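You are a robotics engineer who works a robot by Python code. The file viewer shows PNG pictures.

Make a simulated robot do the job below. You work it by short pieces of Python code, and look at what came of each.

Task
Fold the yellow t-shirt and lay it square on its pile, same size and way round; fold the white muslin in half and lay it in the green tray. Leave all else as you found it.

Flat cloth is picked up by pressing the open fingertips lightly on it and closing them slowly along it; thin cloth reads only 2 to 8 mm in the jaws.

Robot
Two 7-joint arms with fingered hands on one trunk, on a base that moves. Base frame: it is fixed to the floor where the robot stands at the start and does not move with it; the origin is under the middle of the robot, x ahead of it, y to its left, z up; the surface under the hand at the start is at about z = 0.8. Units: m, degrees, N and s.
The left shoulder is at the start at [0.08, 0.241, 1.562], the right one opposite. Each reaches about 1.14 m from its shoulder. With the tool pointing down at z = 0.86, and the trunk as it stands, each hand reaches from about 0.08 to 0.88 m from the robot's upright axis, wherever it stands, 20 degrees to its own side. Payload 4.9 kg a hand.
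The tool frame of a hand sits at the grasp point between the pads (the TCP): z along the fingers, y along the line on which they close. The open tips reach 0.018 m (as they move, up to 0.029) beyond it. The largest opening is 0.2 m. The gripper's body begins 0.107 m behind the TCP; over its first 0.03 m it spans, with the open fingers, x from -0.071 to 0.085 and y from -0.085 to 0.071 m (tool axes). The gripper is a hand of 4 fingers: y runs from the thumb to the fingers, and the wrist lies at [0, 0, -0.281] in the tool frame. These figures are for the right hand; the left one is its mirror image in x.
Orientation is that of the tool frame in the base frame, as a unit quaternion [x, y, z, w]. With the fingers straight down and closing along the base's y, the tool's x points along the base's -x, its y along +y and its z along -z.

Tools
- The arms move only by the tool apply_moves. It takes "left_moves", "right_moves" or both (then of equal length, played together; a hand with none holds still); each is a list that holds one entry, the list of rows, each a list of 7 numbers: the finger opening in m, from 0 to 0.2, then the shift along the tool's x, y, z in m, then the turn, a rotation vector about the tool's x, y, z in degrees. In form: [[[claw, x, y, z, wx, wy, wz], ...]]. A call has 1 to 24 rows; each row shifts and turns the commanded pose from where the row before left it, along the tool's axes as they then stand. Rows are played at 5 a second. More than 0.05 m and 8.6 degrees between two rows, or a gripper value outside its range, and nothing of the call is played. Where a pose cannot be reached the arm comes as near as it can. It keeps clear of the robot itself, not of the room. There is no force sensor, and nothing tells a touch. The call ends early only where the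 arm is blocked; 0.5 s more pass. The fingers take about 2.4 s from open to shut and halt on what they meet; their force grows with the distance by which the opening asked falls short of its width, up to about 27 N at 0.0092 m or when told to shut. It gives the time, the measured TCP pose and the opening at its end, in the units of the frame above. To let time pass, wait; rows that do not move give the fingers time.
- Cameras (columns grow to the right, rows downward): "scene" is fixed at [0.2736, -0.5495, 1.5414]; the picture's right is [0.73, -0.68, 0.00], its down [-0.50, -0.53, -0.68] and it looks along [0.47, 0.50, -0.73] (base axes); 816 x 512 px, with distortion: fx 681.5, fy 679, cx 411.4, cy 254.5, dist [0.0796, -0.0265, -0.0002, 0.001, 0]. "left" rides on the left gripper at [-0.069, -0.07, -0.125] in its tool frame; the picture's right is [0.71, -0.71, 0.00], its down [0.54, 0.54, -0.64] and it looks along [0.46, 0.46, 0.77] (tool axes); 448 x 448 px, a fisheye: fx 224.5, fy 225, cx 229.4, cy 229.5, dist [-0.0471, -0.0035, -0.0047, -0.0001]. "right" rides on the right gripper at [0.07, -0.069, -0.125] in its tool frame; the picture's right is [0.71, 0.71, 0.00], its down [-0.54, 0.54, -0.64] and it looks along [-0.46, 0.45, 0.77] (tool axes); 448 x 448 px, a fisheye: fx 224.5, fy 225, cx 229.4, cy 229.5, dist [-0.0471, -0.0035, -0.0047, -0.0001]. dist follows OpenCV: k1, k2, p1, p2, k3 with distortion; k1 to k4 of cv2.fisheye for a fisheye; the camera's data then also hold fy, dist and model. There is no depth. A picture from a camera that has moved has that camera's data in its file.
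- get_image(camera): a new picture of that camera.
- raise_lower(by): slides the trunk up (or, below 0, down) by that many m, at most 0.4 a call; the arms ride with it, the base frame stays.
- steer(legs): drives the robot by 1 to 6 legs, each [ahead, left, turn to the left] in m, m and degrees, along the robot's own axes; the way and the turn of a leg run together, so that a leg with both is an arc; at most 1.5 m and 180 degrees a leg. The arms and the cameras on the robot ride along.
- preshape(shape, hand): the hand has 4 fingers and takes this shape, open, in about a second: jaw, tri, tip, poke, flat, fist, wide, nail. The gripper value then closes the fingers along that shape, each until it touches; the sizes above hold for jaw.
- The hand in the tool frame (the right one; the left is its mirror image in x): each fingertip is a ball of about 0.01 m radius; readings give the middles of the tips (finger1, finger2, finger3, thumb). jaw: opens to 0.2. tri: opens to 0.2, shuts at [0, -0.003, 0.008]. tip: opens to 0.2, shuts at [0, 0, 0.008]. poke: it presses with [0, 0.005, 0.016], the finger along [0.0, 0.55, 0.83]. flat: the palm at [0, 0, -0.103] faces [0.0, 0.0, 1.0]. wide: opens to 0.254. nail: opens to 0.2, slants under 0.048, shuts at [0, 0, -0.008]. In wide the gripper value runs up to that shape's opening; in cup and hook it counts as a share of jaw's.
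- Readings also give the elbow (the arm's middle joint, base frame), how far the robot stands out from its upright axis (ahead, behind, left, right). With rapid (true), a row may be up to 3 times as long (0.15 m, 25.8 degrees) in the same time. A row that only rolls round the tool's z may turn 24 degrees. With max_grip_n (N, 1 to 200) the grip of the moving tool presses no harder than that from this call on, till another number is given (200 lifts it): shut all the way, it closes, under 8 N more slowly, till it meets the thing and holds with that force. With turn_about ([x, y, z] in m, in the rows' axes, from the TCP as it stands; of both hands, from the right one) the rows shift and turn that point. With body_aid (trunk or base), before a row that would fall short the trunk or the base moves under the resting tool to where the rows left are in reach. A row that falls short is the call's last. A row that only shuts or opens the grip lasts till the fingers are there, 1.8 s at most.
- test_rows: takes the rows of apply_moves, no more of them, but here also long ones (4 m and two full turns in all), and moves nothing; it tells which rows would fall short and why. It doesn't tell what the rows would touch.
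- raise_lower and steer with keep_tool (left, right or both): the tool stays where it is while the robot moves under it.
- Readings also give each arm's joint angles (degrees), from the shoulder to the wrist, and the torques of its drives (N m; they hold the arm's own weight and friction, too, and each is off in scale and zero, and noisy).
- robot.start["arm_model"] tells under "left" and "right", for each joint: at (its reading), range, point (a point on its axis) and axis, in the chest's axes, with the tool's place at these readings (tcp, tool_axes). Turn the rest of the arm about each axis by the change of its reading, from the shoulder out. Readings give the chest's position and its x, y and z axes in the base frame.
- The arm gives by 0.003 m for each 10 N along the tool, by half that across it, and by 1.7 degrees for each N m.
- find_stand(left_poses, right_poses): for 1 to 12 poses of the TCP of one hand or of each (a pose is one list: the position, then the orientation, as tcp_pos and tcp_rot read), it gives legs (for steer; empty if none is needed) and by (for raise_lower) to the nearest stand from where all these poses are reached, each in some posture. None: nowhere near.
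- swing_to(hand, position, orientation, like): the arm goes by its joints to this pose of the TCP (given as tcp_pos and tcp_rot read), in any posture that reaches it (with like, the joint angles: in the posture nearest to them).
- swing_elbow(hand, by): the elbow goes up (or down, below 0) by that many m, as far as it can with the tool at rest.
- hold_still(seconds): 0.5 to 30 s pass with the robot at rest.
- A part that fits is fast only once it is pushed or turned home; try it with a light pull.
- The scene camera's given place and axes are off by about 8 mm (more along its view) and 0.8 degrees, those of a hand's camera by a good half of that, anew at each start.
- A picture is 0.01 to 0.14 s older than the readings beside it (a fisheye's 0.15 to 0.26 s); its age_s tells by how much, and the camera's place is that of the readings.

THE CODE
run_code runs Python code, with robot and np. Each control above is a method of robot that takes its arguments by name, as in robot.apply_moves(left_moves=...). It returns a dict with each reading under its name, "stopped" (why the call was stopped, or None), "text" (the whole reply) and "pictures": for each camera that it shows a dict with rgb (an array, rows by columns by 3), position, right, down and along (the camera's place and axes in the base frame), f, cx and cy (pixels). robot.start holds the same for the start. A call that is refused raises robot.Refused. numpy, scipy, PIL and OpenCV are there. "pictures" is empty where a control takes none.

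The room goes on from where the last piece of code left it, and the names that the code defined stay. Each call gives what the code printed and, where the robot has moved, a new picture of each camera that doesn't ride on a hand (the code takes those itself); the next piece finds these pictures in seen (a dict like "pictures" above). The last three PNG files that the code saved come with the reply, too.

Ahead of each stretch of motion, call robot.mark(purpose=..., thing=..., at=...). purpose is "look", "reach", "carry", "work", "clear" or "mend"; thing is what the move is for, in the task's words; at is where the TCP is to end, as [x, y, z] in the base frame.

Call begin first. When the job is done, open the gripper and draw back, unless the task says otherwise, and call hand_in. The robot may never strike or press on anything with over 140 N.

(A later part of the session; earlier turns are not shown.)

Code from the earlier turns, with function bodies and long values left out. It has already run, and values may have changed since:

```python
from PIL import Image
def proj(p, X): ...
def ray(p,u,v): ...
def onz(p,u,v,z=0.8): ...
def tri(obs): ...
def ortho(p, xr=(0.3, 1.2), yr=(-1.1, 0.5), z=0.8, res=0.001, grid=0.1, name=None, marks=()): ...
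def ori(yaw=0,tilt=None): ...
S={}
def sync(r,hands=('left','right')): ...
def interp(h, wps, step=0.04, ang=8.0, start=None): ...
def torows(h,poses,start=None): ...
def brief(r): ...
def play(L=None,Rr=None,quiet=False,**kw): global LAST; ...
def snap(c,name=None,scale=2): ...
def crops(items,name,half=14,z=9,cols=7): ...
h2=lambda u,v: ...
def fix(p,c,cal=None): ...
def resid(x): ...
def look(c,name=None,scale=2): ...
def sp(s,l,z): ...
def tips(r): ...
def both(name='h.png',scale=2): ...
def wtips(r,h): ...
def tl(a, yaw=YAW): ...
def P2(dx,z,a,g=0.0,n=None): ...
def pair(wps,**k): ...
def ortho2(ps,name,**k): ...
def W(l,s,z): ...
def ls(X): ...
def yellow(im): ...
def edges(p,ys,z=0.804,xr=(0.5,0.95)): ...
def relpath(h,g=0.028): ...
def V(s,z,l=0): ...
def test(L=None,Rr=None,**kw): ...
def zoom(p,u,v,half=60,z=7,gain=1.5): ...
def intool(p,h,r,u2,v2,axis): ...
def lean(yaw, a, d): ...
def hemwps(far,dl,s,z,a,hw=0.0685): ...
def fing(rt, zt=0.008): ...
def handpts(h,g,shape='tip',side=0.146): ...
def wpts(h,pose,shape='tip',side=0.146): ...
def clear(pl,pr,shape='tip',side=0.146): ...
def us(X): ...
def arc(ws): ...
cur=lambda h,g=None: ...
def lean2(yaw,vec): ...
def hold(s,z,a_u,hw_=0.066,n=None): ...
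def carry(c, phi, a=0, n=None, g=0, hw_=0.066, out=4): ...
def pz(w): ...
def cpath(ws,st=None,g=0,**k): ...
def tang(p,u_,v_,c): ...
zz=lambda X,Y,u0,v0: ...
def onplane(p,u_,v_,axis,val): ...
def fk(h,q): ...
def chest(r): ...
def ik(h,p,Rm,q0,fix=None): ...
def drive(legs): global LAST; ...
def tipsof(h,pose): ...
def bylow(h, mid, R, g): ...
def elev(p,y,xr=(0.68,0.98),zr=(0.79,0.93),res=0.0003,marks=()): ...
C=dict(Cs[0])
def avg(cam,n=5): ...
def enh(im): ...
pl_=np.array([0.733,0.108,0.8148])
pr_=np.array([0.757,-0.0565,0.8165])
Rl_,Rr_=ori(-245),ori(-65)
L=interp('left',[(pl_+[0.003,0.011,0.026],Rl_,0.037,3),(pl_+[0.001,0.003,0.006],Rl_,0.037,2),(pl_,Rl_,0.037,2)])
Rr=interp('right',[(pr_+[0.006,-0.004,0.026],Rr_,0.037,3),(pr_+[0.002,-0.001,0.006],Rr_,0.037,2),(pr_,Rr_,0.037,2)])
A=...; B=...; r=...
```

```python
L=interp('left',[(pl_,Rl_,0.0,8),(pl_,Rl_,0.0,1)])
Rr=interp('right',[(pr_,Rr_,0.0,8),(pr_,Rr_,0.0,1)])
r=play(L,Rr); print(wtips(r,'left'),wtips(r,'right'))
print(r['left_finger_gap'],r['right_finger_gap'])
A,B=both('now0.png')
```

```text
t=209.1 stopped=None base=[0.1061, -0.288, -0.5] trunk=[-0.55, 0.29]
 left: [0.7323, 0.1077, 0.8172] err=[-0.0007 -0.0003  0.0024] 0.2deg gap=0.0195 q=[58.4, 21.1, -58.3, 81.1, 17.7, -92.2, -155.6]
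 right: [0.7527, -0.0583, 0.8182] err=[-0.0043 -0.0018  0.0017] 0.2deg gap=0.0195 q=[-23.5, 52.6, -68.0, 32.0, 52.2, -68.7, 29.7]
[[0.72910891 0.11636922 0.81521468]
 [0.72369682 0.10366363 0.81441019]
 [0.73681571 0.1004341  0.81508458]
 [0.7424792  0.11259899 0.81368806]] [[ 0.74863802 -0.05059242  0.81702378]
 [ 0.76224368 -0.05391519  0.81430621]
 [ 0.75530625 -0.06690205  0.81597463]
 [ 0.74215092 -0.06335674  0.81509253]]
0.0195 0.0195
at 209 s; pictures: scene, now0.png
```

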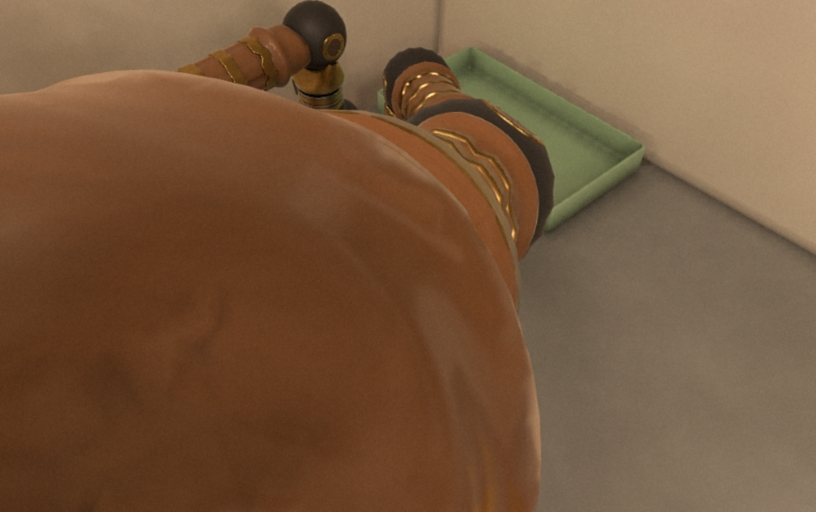

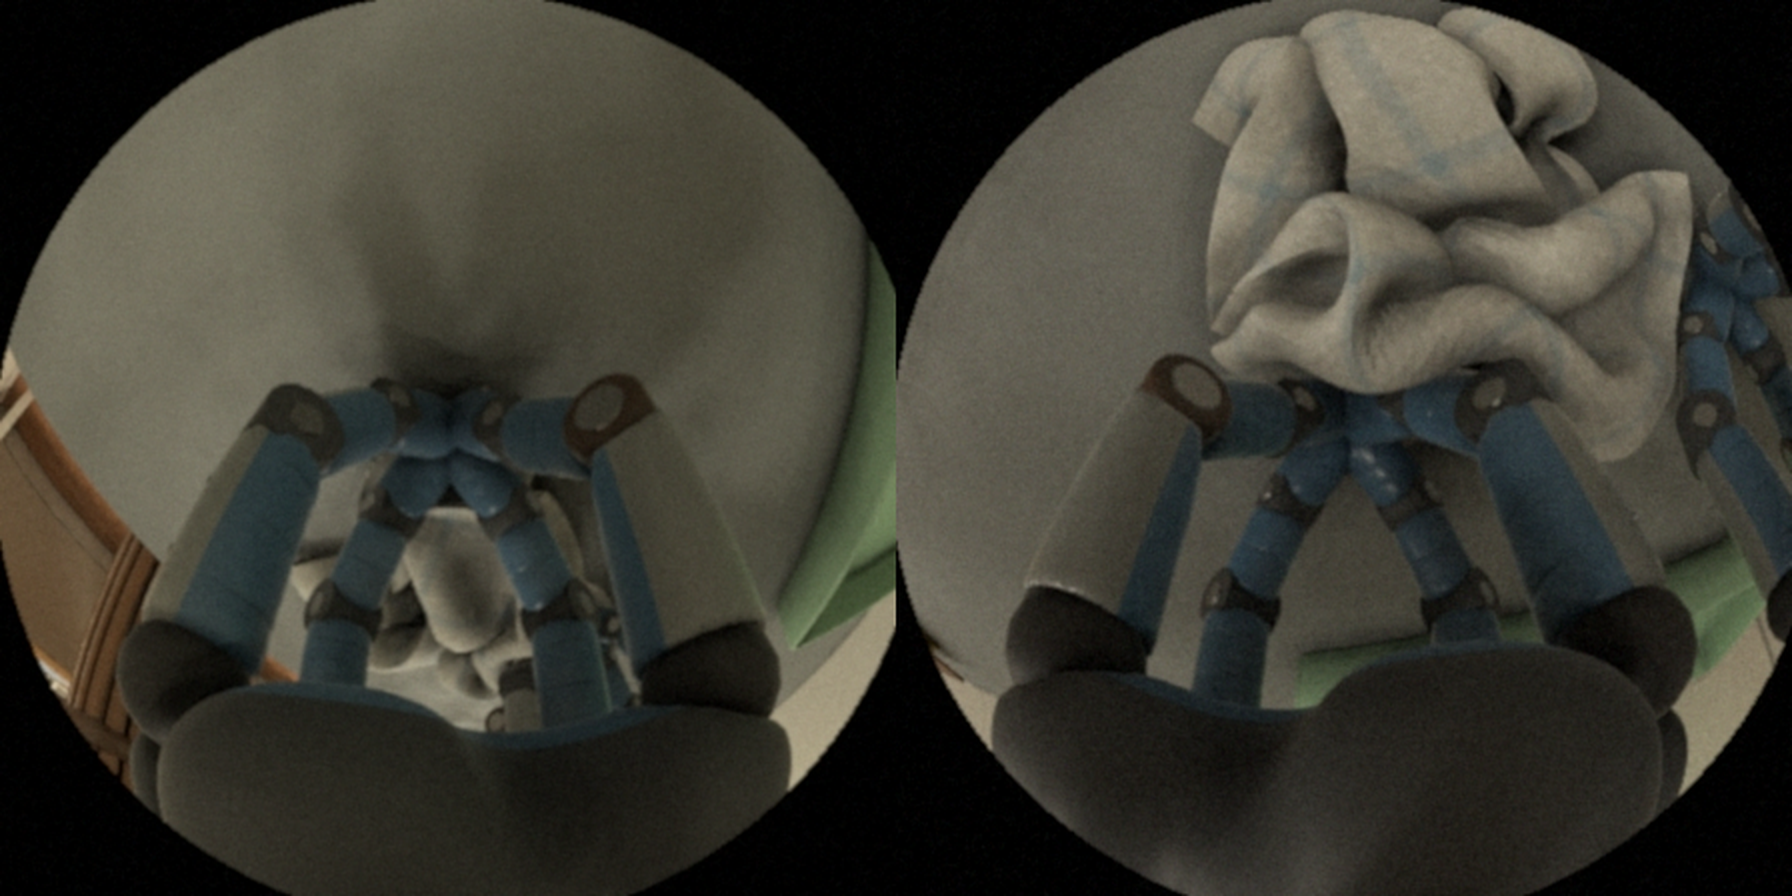

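```python
robot.mark(purpose='work',thing='white muslin (lift to spread it)',at=[0.75,-0.08,0.93])
L=interp('left',[(pl_+[0,0,0.02],Rl_,0.0,2),(np.array([0.74,0.11,0.925]),ori(-215),0.0,4)])
Rr=interp('right',[(pr_+[0,0,0.02],Rr_,0.0,2),(np.array([0.75,-0.085,0.925]),ori(-55),0.0,4)])
if test(L,Rr):
    r=play(L,Rr)
    A,B=both('now.png')
```

```text
every row is in reach
t=211.5 stopped=None base=[0.1061, -0.288, -0.5] trunk=[-0.55, 0.29]
 left: [0.7393, 0.109, 0.9282] err=[-0.0007 -0.001   0.0032] 0.1deg gap=0.0 q=[54.0, 22.2, -49.8, 93.4, 17.3, -107.0, -125.8]
 right: [0.7465, -0.087, 0.9265] err=[-0.0035 -0.002   0.0015] 0.4deg gap=0.0 q=[-7.1, 52.7, -73.3, 62.3, 49.9, -85.2, 29.6]
at 212 s; pictures: scene, now.png
```

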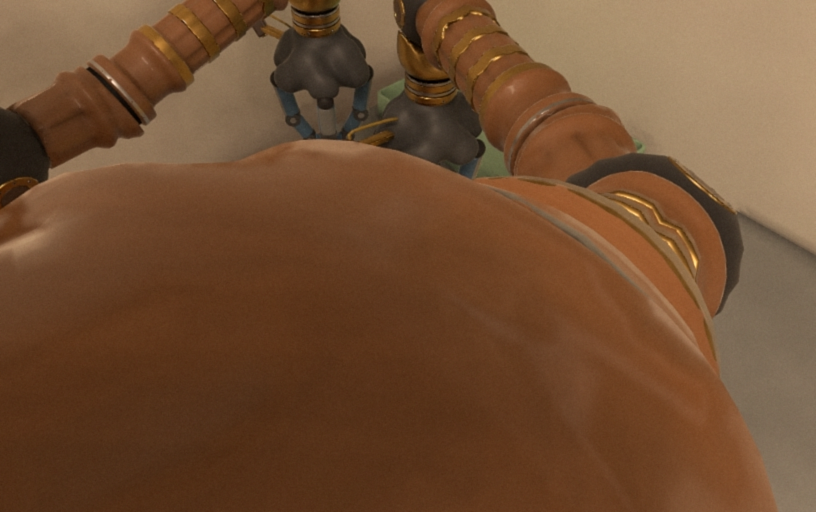

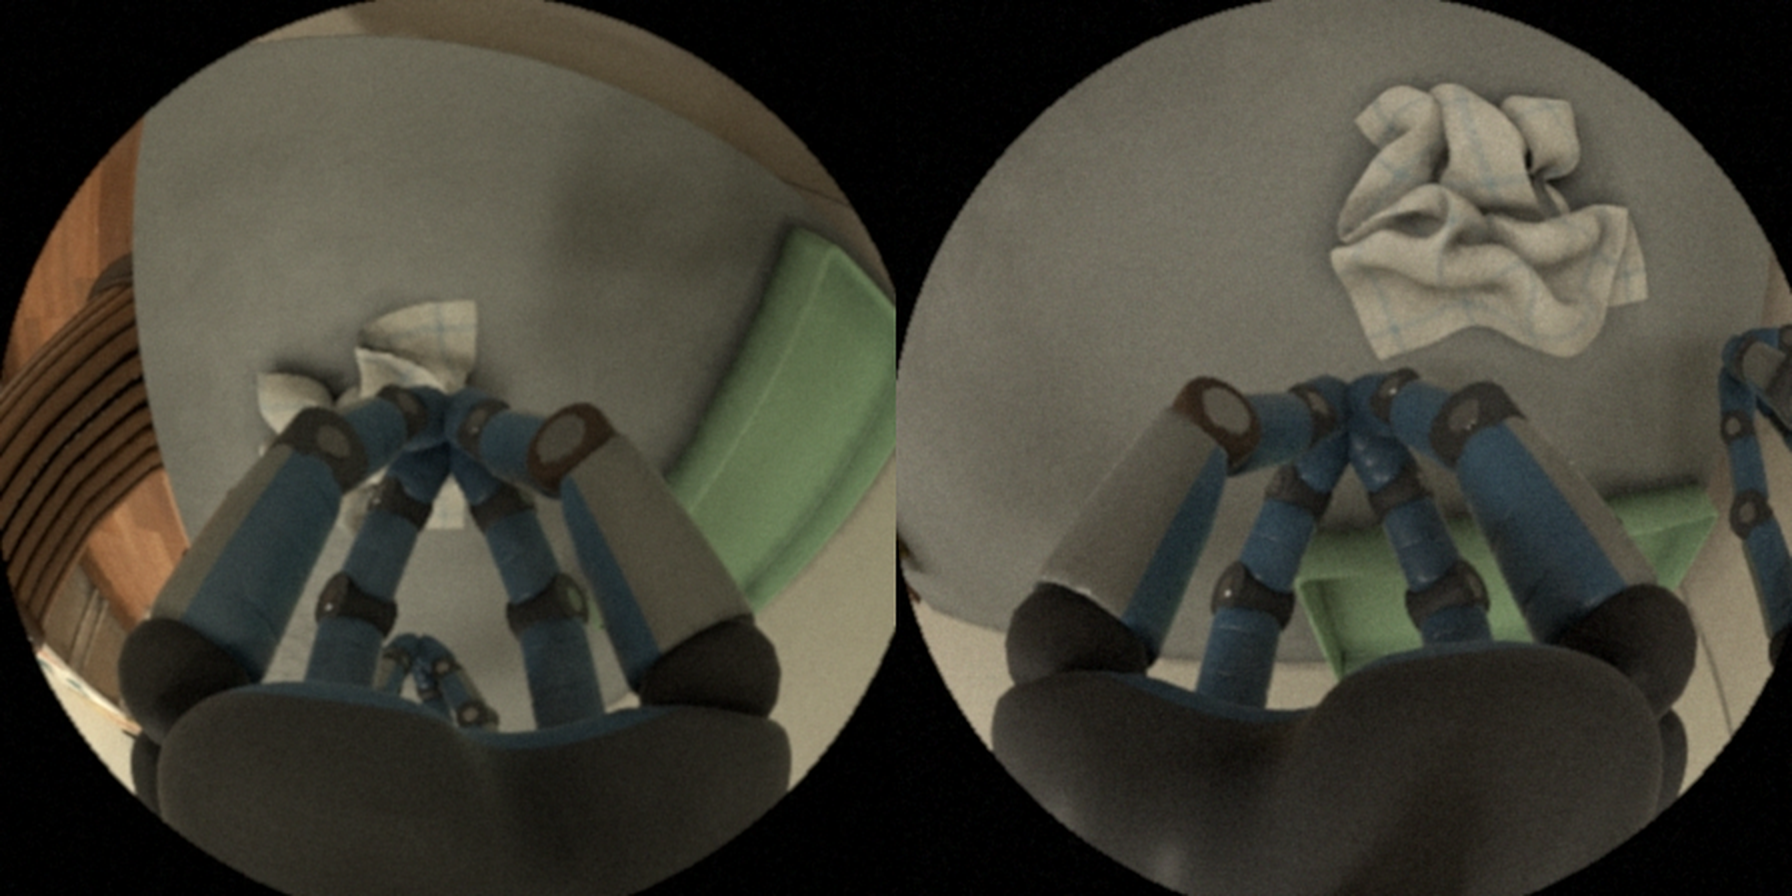

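```python
A=avg('left'); B=avg('right')
ortho2([A,B],'o.png',xr=(0.60,0.86),yr=(-0.12,0.16),z=0.804,res=0.0003,grid=0.02)
print('FL',tri([(A,*h2(476,301)),(B,*h2(1646-896,298))]))
print('FR',tri([(A,*h2(462,528)),(B,*h2(1381-896,359))]))
print('FLbase',tri([(A,*h2(356,349)),(B,*h2(1626-896,208))]))
```

```text
FL (array([0.75220838, 0.11907295, 0.80118073]), array([0.0008, 0.0008]))
FR (array([ 0.77926532, -0.07186009,  0.80417199]), array([0.0014, 0.0014]))
FLbase (array([0.6863191 , 0.08582738, 0.81971703]), array([0.0001, 0.0001]))
at 212 s; pictures: o.png
```

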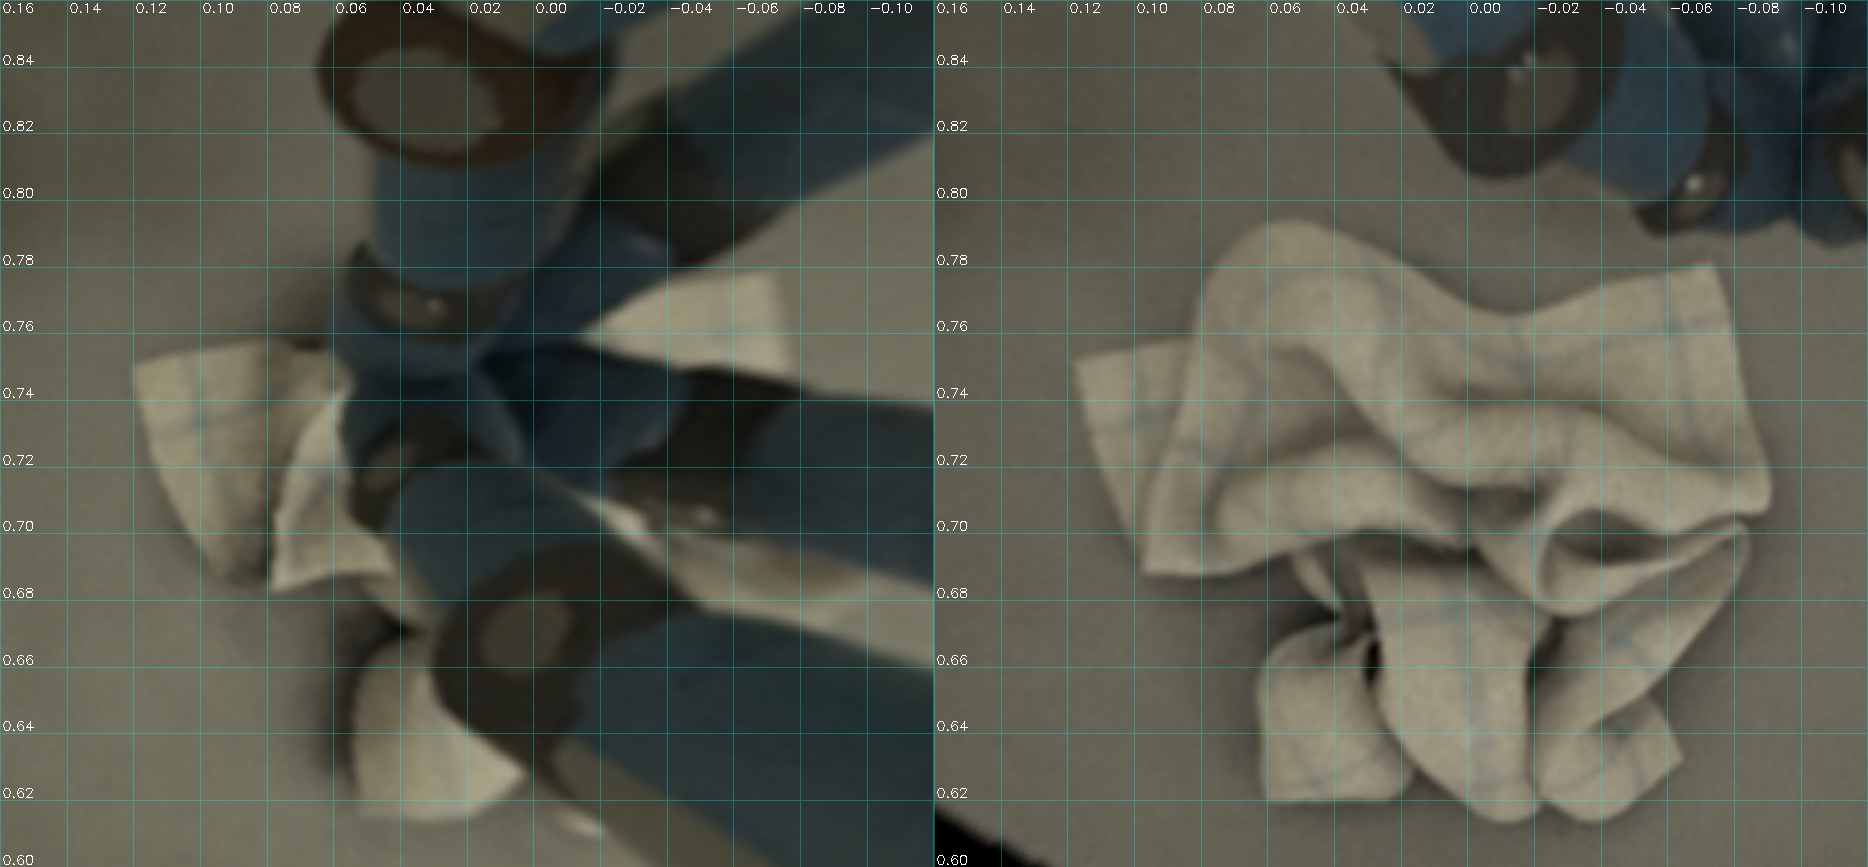

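```python
robot.mark(purpose='mend',thing='white muslin (pinch the far right corner again)',at=[0.745,-0.046,0.817])
pr_=np.array([0.745,-0.0455,0.8165]); Rr_=ori(-35)
print(tipsof('right',(pr_-[0.003,0.0015,0],Rr_,0.046)))
Rr=interp('right',[(pr_+[0.004,-0.008,0.04],Rr_,0.046,4),(pr_+[0.001,-0.001,0.008],Rr_,0.046,2),(pr_,Rr_,0.046,2),(pr_,Rr_,0.046,1),(pr_,Rr_,0.012,8),(pr_-[0,0,0.0015],Rr_,0.0,3),(pr_-[0,0,0.0015],Rr_,0.0,1)])
print(clear([(S['left']['p'],S['left']['R'],0.0)],Rr,shape='jaw').min())
if test(None,Rr):
    r=play(None,Rr); print(wtips(r,'right'))
    A,B=both('now.png')
```

```text
[[ 0.71496798 -0.02807198  0.8085    ]
 [ 0.76092802 -0.01996798  0.8085    ]
 [ 0.76903202 -0.06592802  0.8085    ]
 [ 0.72307198 -0.07403202  0.8085    ]]
0.043
every row is in reach
t=217.1 stopped=None base=[0.1061, -0.288, -0.5] trunk=[-0.55, 0.29]
 left: [0.7393, 0.109, 0.9281] err=[-0.0007 -0.001   0.0031] 0.1deg gap=0.0 q=[53.9, 22.2, -49.8, 93.3, 17.3, -107.0, -125.7]
 right: [0.7424, -0.0464, 0.8173] err=[-0.0026 -0.0009  0.0023] 0.4deg gap=0.0237 q=[-24.7, 53.3, -70.6, 31.8, 54.2, -68.2, 1.4]
[[ 0.73506318 -0.03925898  0.81518174]
 [ 0.74877545 -0.03718941  0.81420668]
 [ 0.74950952 -0.05265166  0.81561729]
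 [ 0.73452817 -0.05797486  0.81319186]]
at 217 s; pictures: scene, now.png
```

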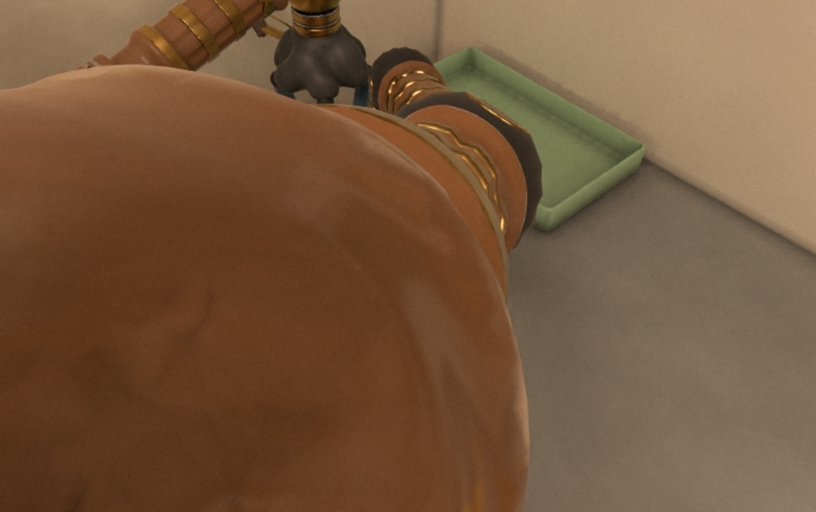

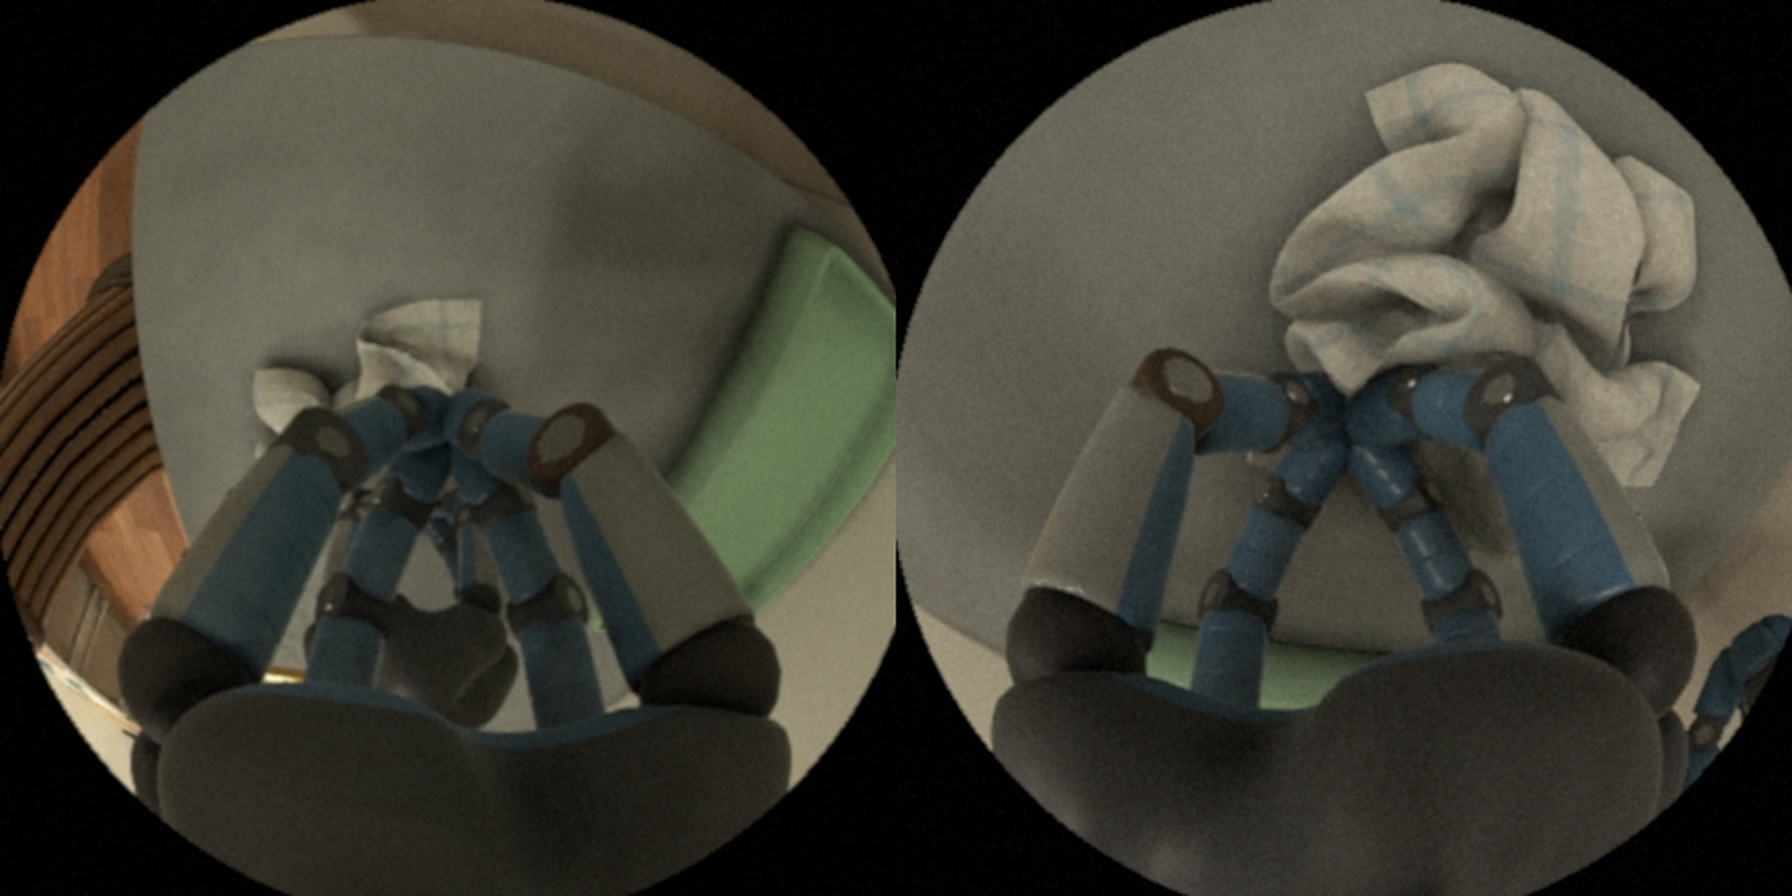

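```python
robot.mark(purpose='work',thing='white muslin (draw it open)',at=[0.79,-0.23,0.90])
ex=np.array([1.0,0,0])
Rr=interp('right',[(pr_+[0,0,0.02],Rr_,0.0,2),(np.array([0.76,-0.10,0.89]),ori(-45),0.0,4),(np.array([0.79,-0.22,0.90]),ori(-60),0.0,6)])
L=interp('left',[(np.array([0.76,0.02,0.96]),lean(-135,10,-ex),0.046,12)])
print(clear(L,Rr,shape='jaw').min())
if test(L,Rr):
    r=play(L,Rr); print(wtips(r,'right'))
    A,B=both('now.png')
    ortho2([A,B],'o.png',xr=(0.56,0.9),yr=(-0.26,0.16),z=0.805,res=0.00045,grid=0.02)
```

```text
0.024
every row is in reach
t=220.3 stopped=None base=[0.1061, -0.288, -0.5] trunk=[-0.55, 0.29]
 left: [0.7597, 0.0194, 0.9631] err=[-0.0003 -0.0006  0.0031] 0.2deg gap=0.0462 q=[38.3, 14.1, -36.1, 103.6, 8.9, -104.7, -43.9]
 right: [0.7876, -0.221, 0.9014] err=[-0.0024 -0.001   0.0014] 0.7deg gap=0.0237 q=[9.0, 48.7, -76.5, 68.8, 47.0, -85.5, 25.4]
[[ 0.78332144 -0.21202361  0.89951632]
 [ 0.7966242  -0.21622518  0.89888904]
 [ 0.79144525 -0.22964477  0.89968476]
 [ 0.77517353 -0.22789378  0.89661476]]
at 220 s; pictures: scene, now.png, o.png
```

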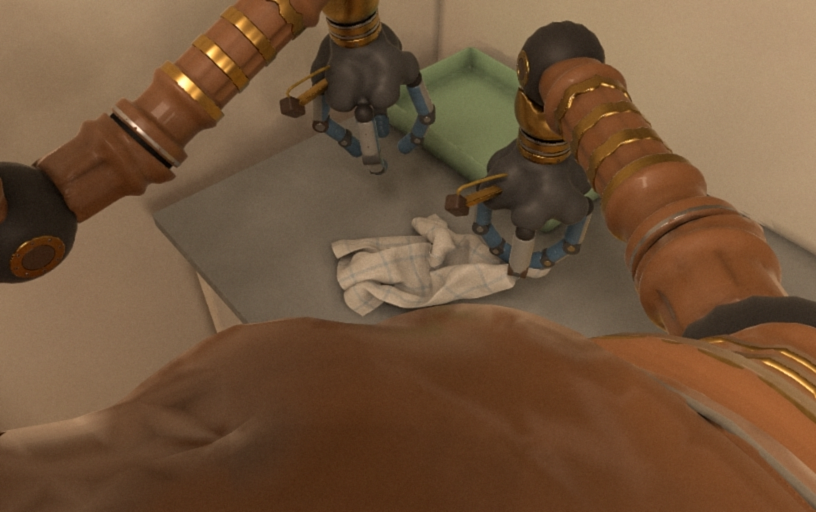

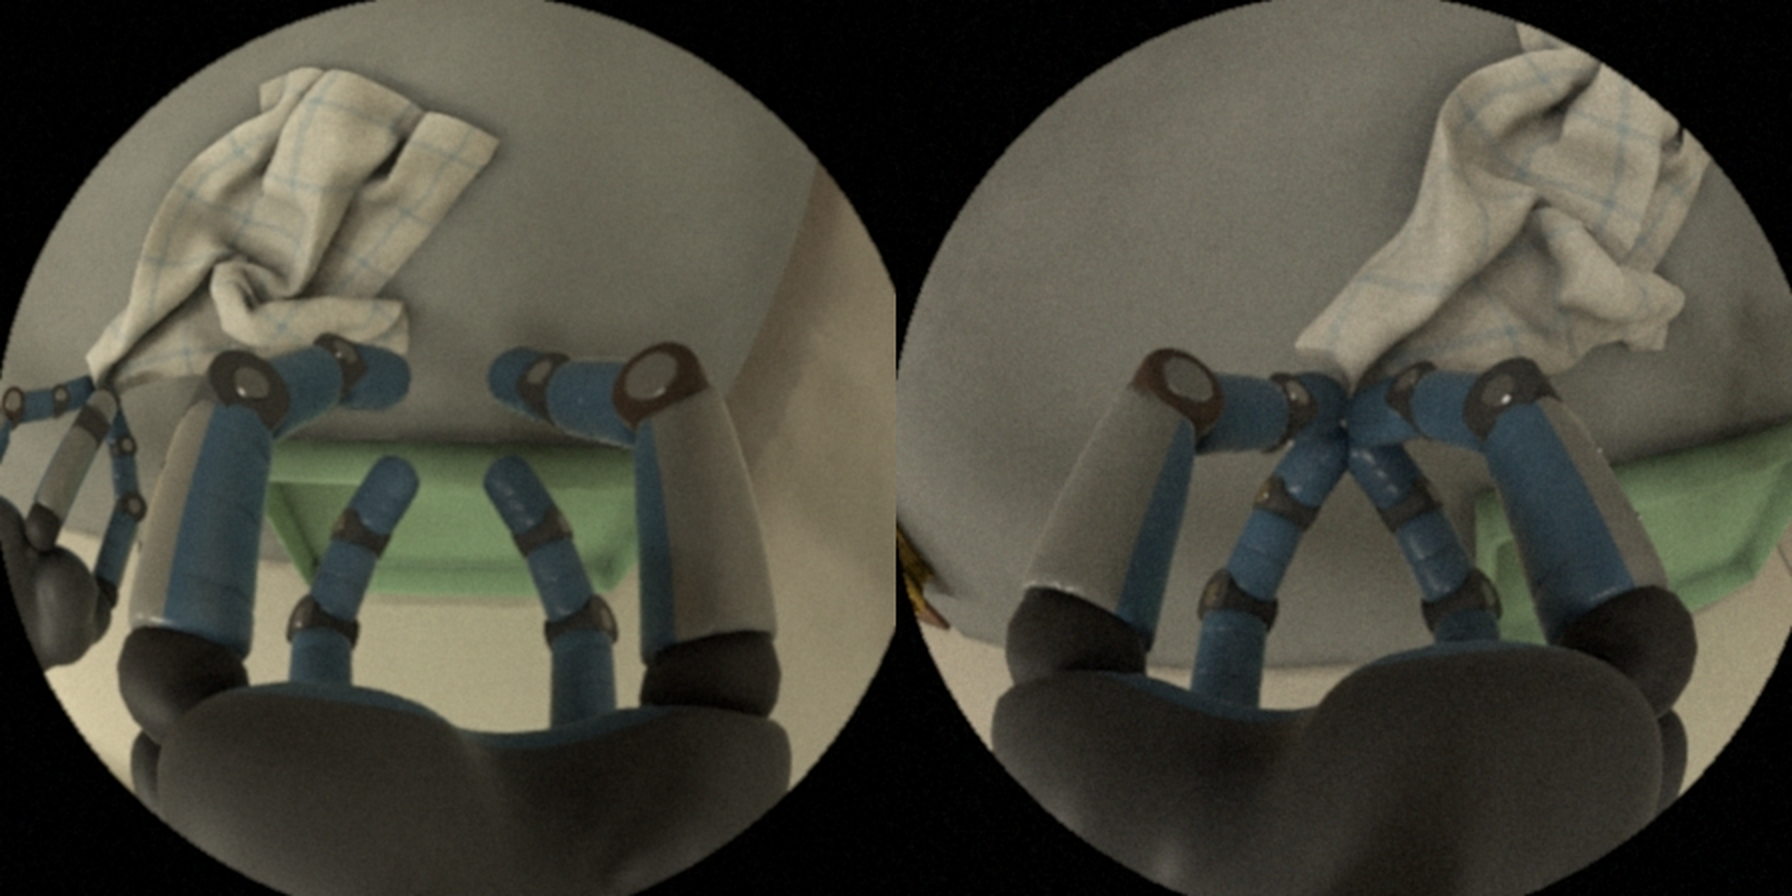

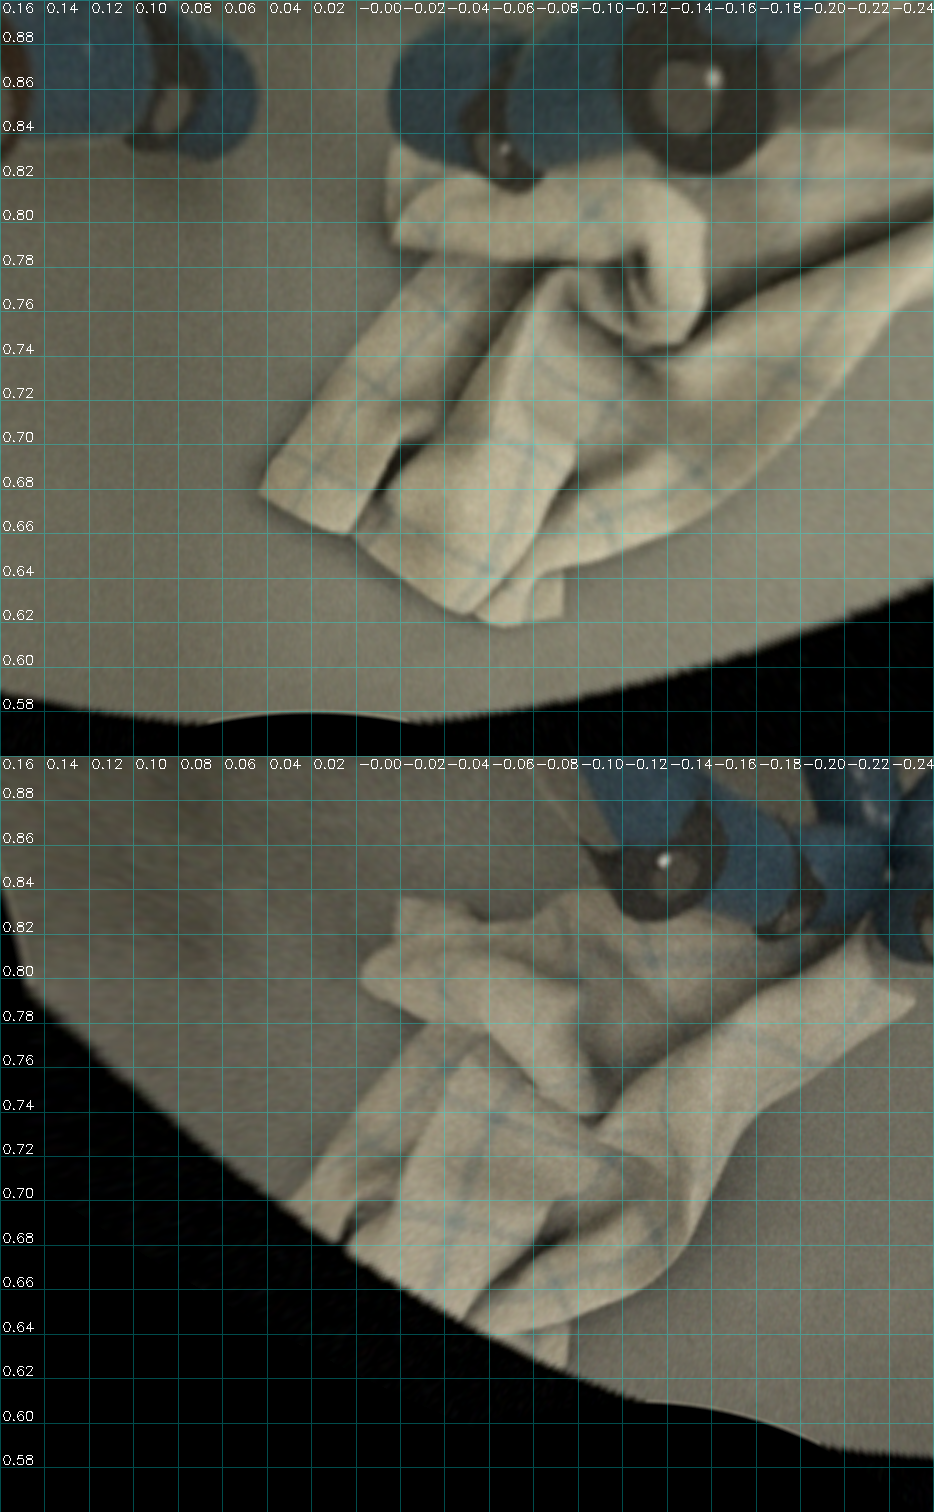

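```python
A=avg('left'); B=avg('right'); C2=avg('scene')
Image.fromarray(np.hstack([np.asarray(zoom(A,155,115,half=100,z=5,gain=1.4)),np.asarray(zoom(B,305,100,half=100,z=5,gain=1.5))])).save('z.png')
Image.fromarray(np.asarray(zoom(C2,435,265,half=120,z=6,gain=1.5))).save('z2.png')
```

```text
at 220 s; pictures: z.png, z2.png
```

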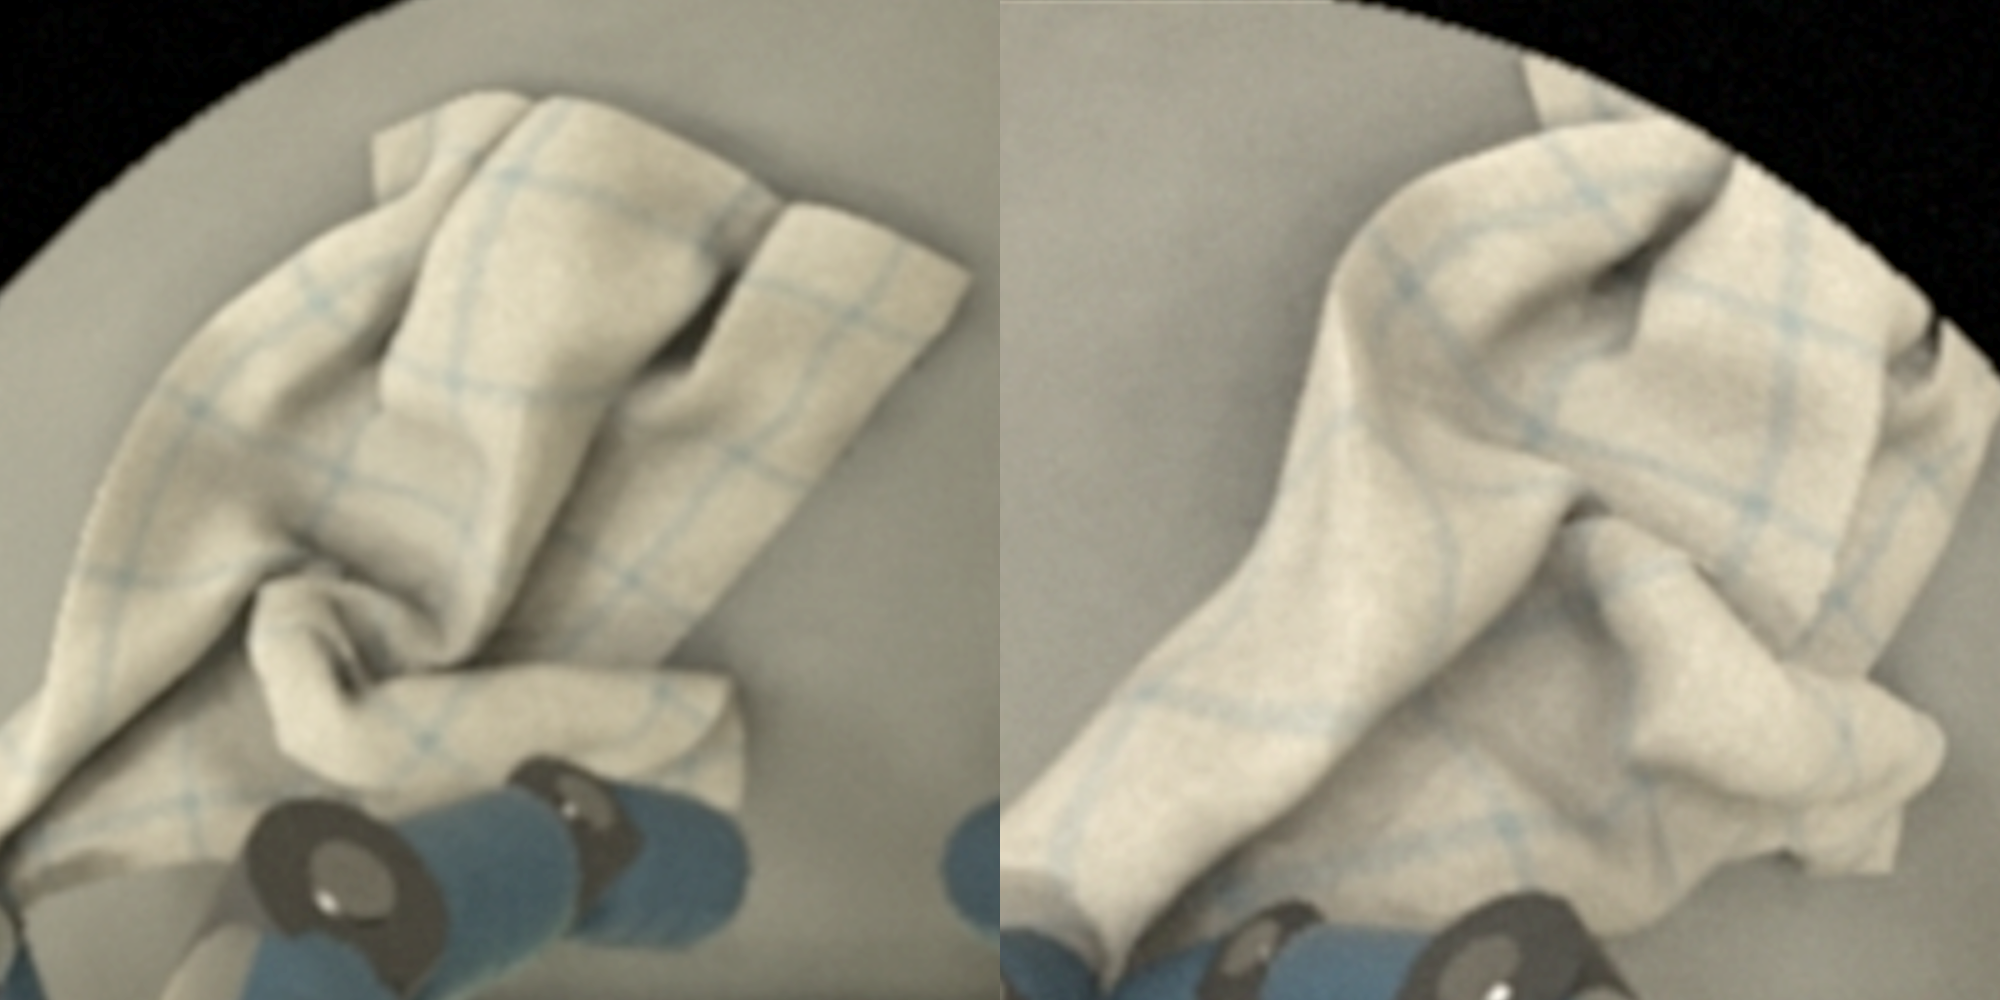

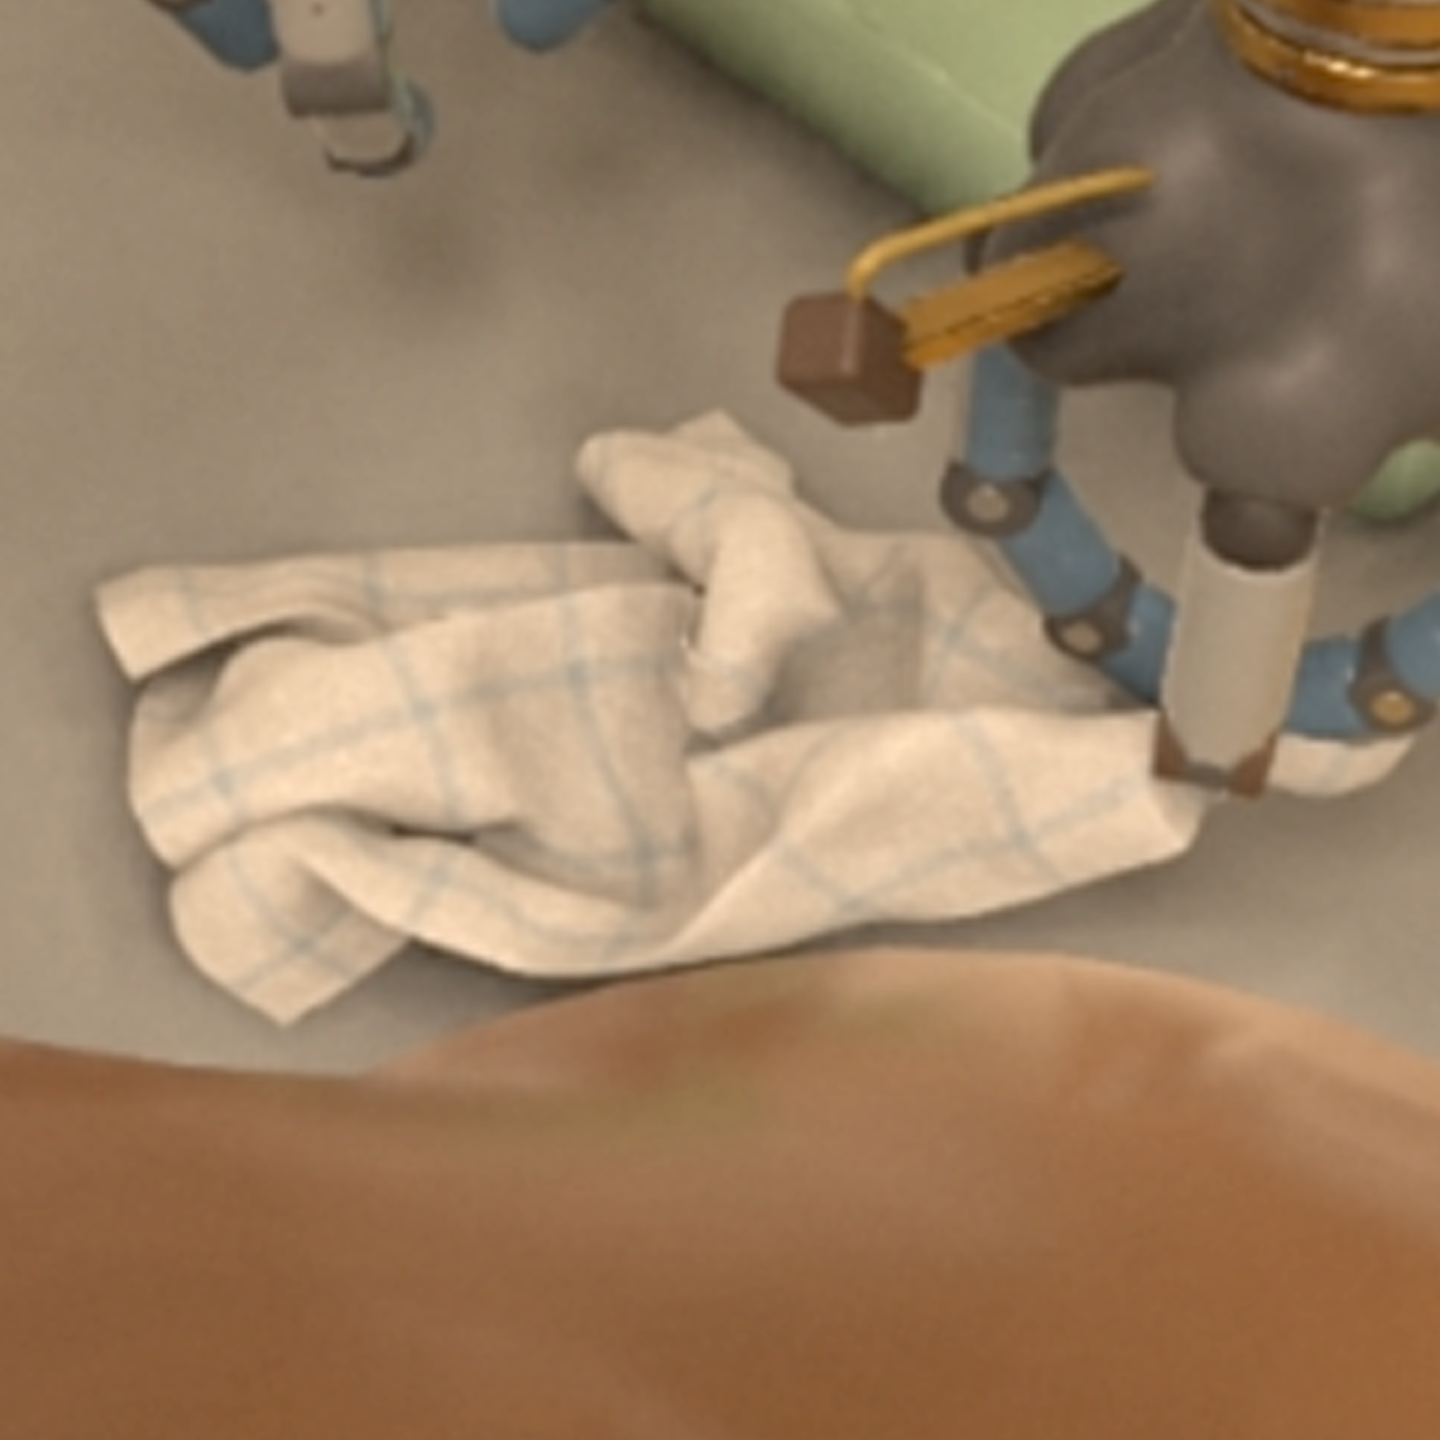

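```python
robot.mark(purpose='work',thing='white muslin (draw it open)',at=[0.85,-0.30,0.925])
Rr=interp('right',[(np.array([0.85,-0.30,0.925]),ori(-80),0.0,8)])
L=interp('left',[(np.array([0.70,-0.07,0.925]),lean(-100,5,-ex),0.046,8)])
print(clear(L,Rr,shape='jaw').min())
if test(L,Rr):
    r=play(L,Rr); print(wtips(r,'right'),r['left_elbow'])
    A,B=both('now.png')
    ortho2([A,B],'o.png',xr=(0.56,0.9),yr=(-0.32,0.1),z=0.805,res=0.00045,grid=0.02)
```

```text
0.105
every row is in reach
t=223.1 stopped=None base=[0.1061, -0.288, -0.5] trunk=[-0.55, 0.29]
 left: [0.6995, -0.0707, 0.9277] err=[-0.0005 -0.0007  0.0027] 0.3deg gap=0.0462 q=[29.9, 6.8, -35.1, 106.8, 3.5, -107.2, -3.5]
 right: [0.8484, -0.3011, 0.9263] err=[-0.0016 -0.0011  0.0013] 0.4deg gap=0.0237 q=[13.8, 50.4, -72.0, 66.0, 47.1, -87.3, 35.9]
[[ 0.84749952 -0.29119469  0.92442813]
 [ 0.85852231 -0.29974542  0.92380121]
 [ 0.84901268 -0.31053943  0.92457324]
 [ 0.83468258 -0.3039084   0.92229558]] [0.275, -0.026, 1.091]
at 223 s; pictures: scene, now.png, o.png
```

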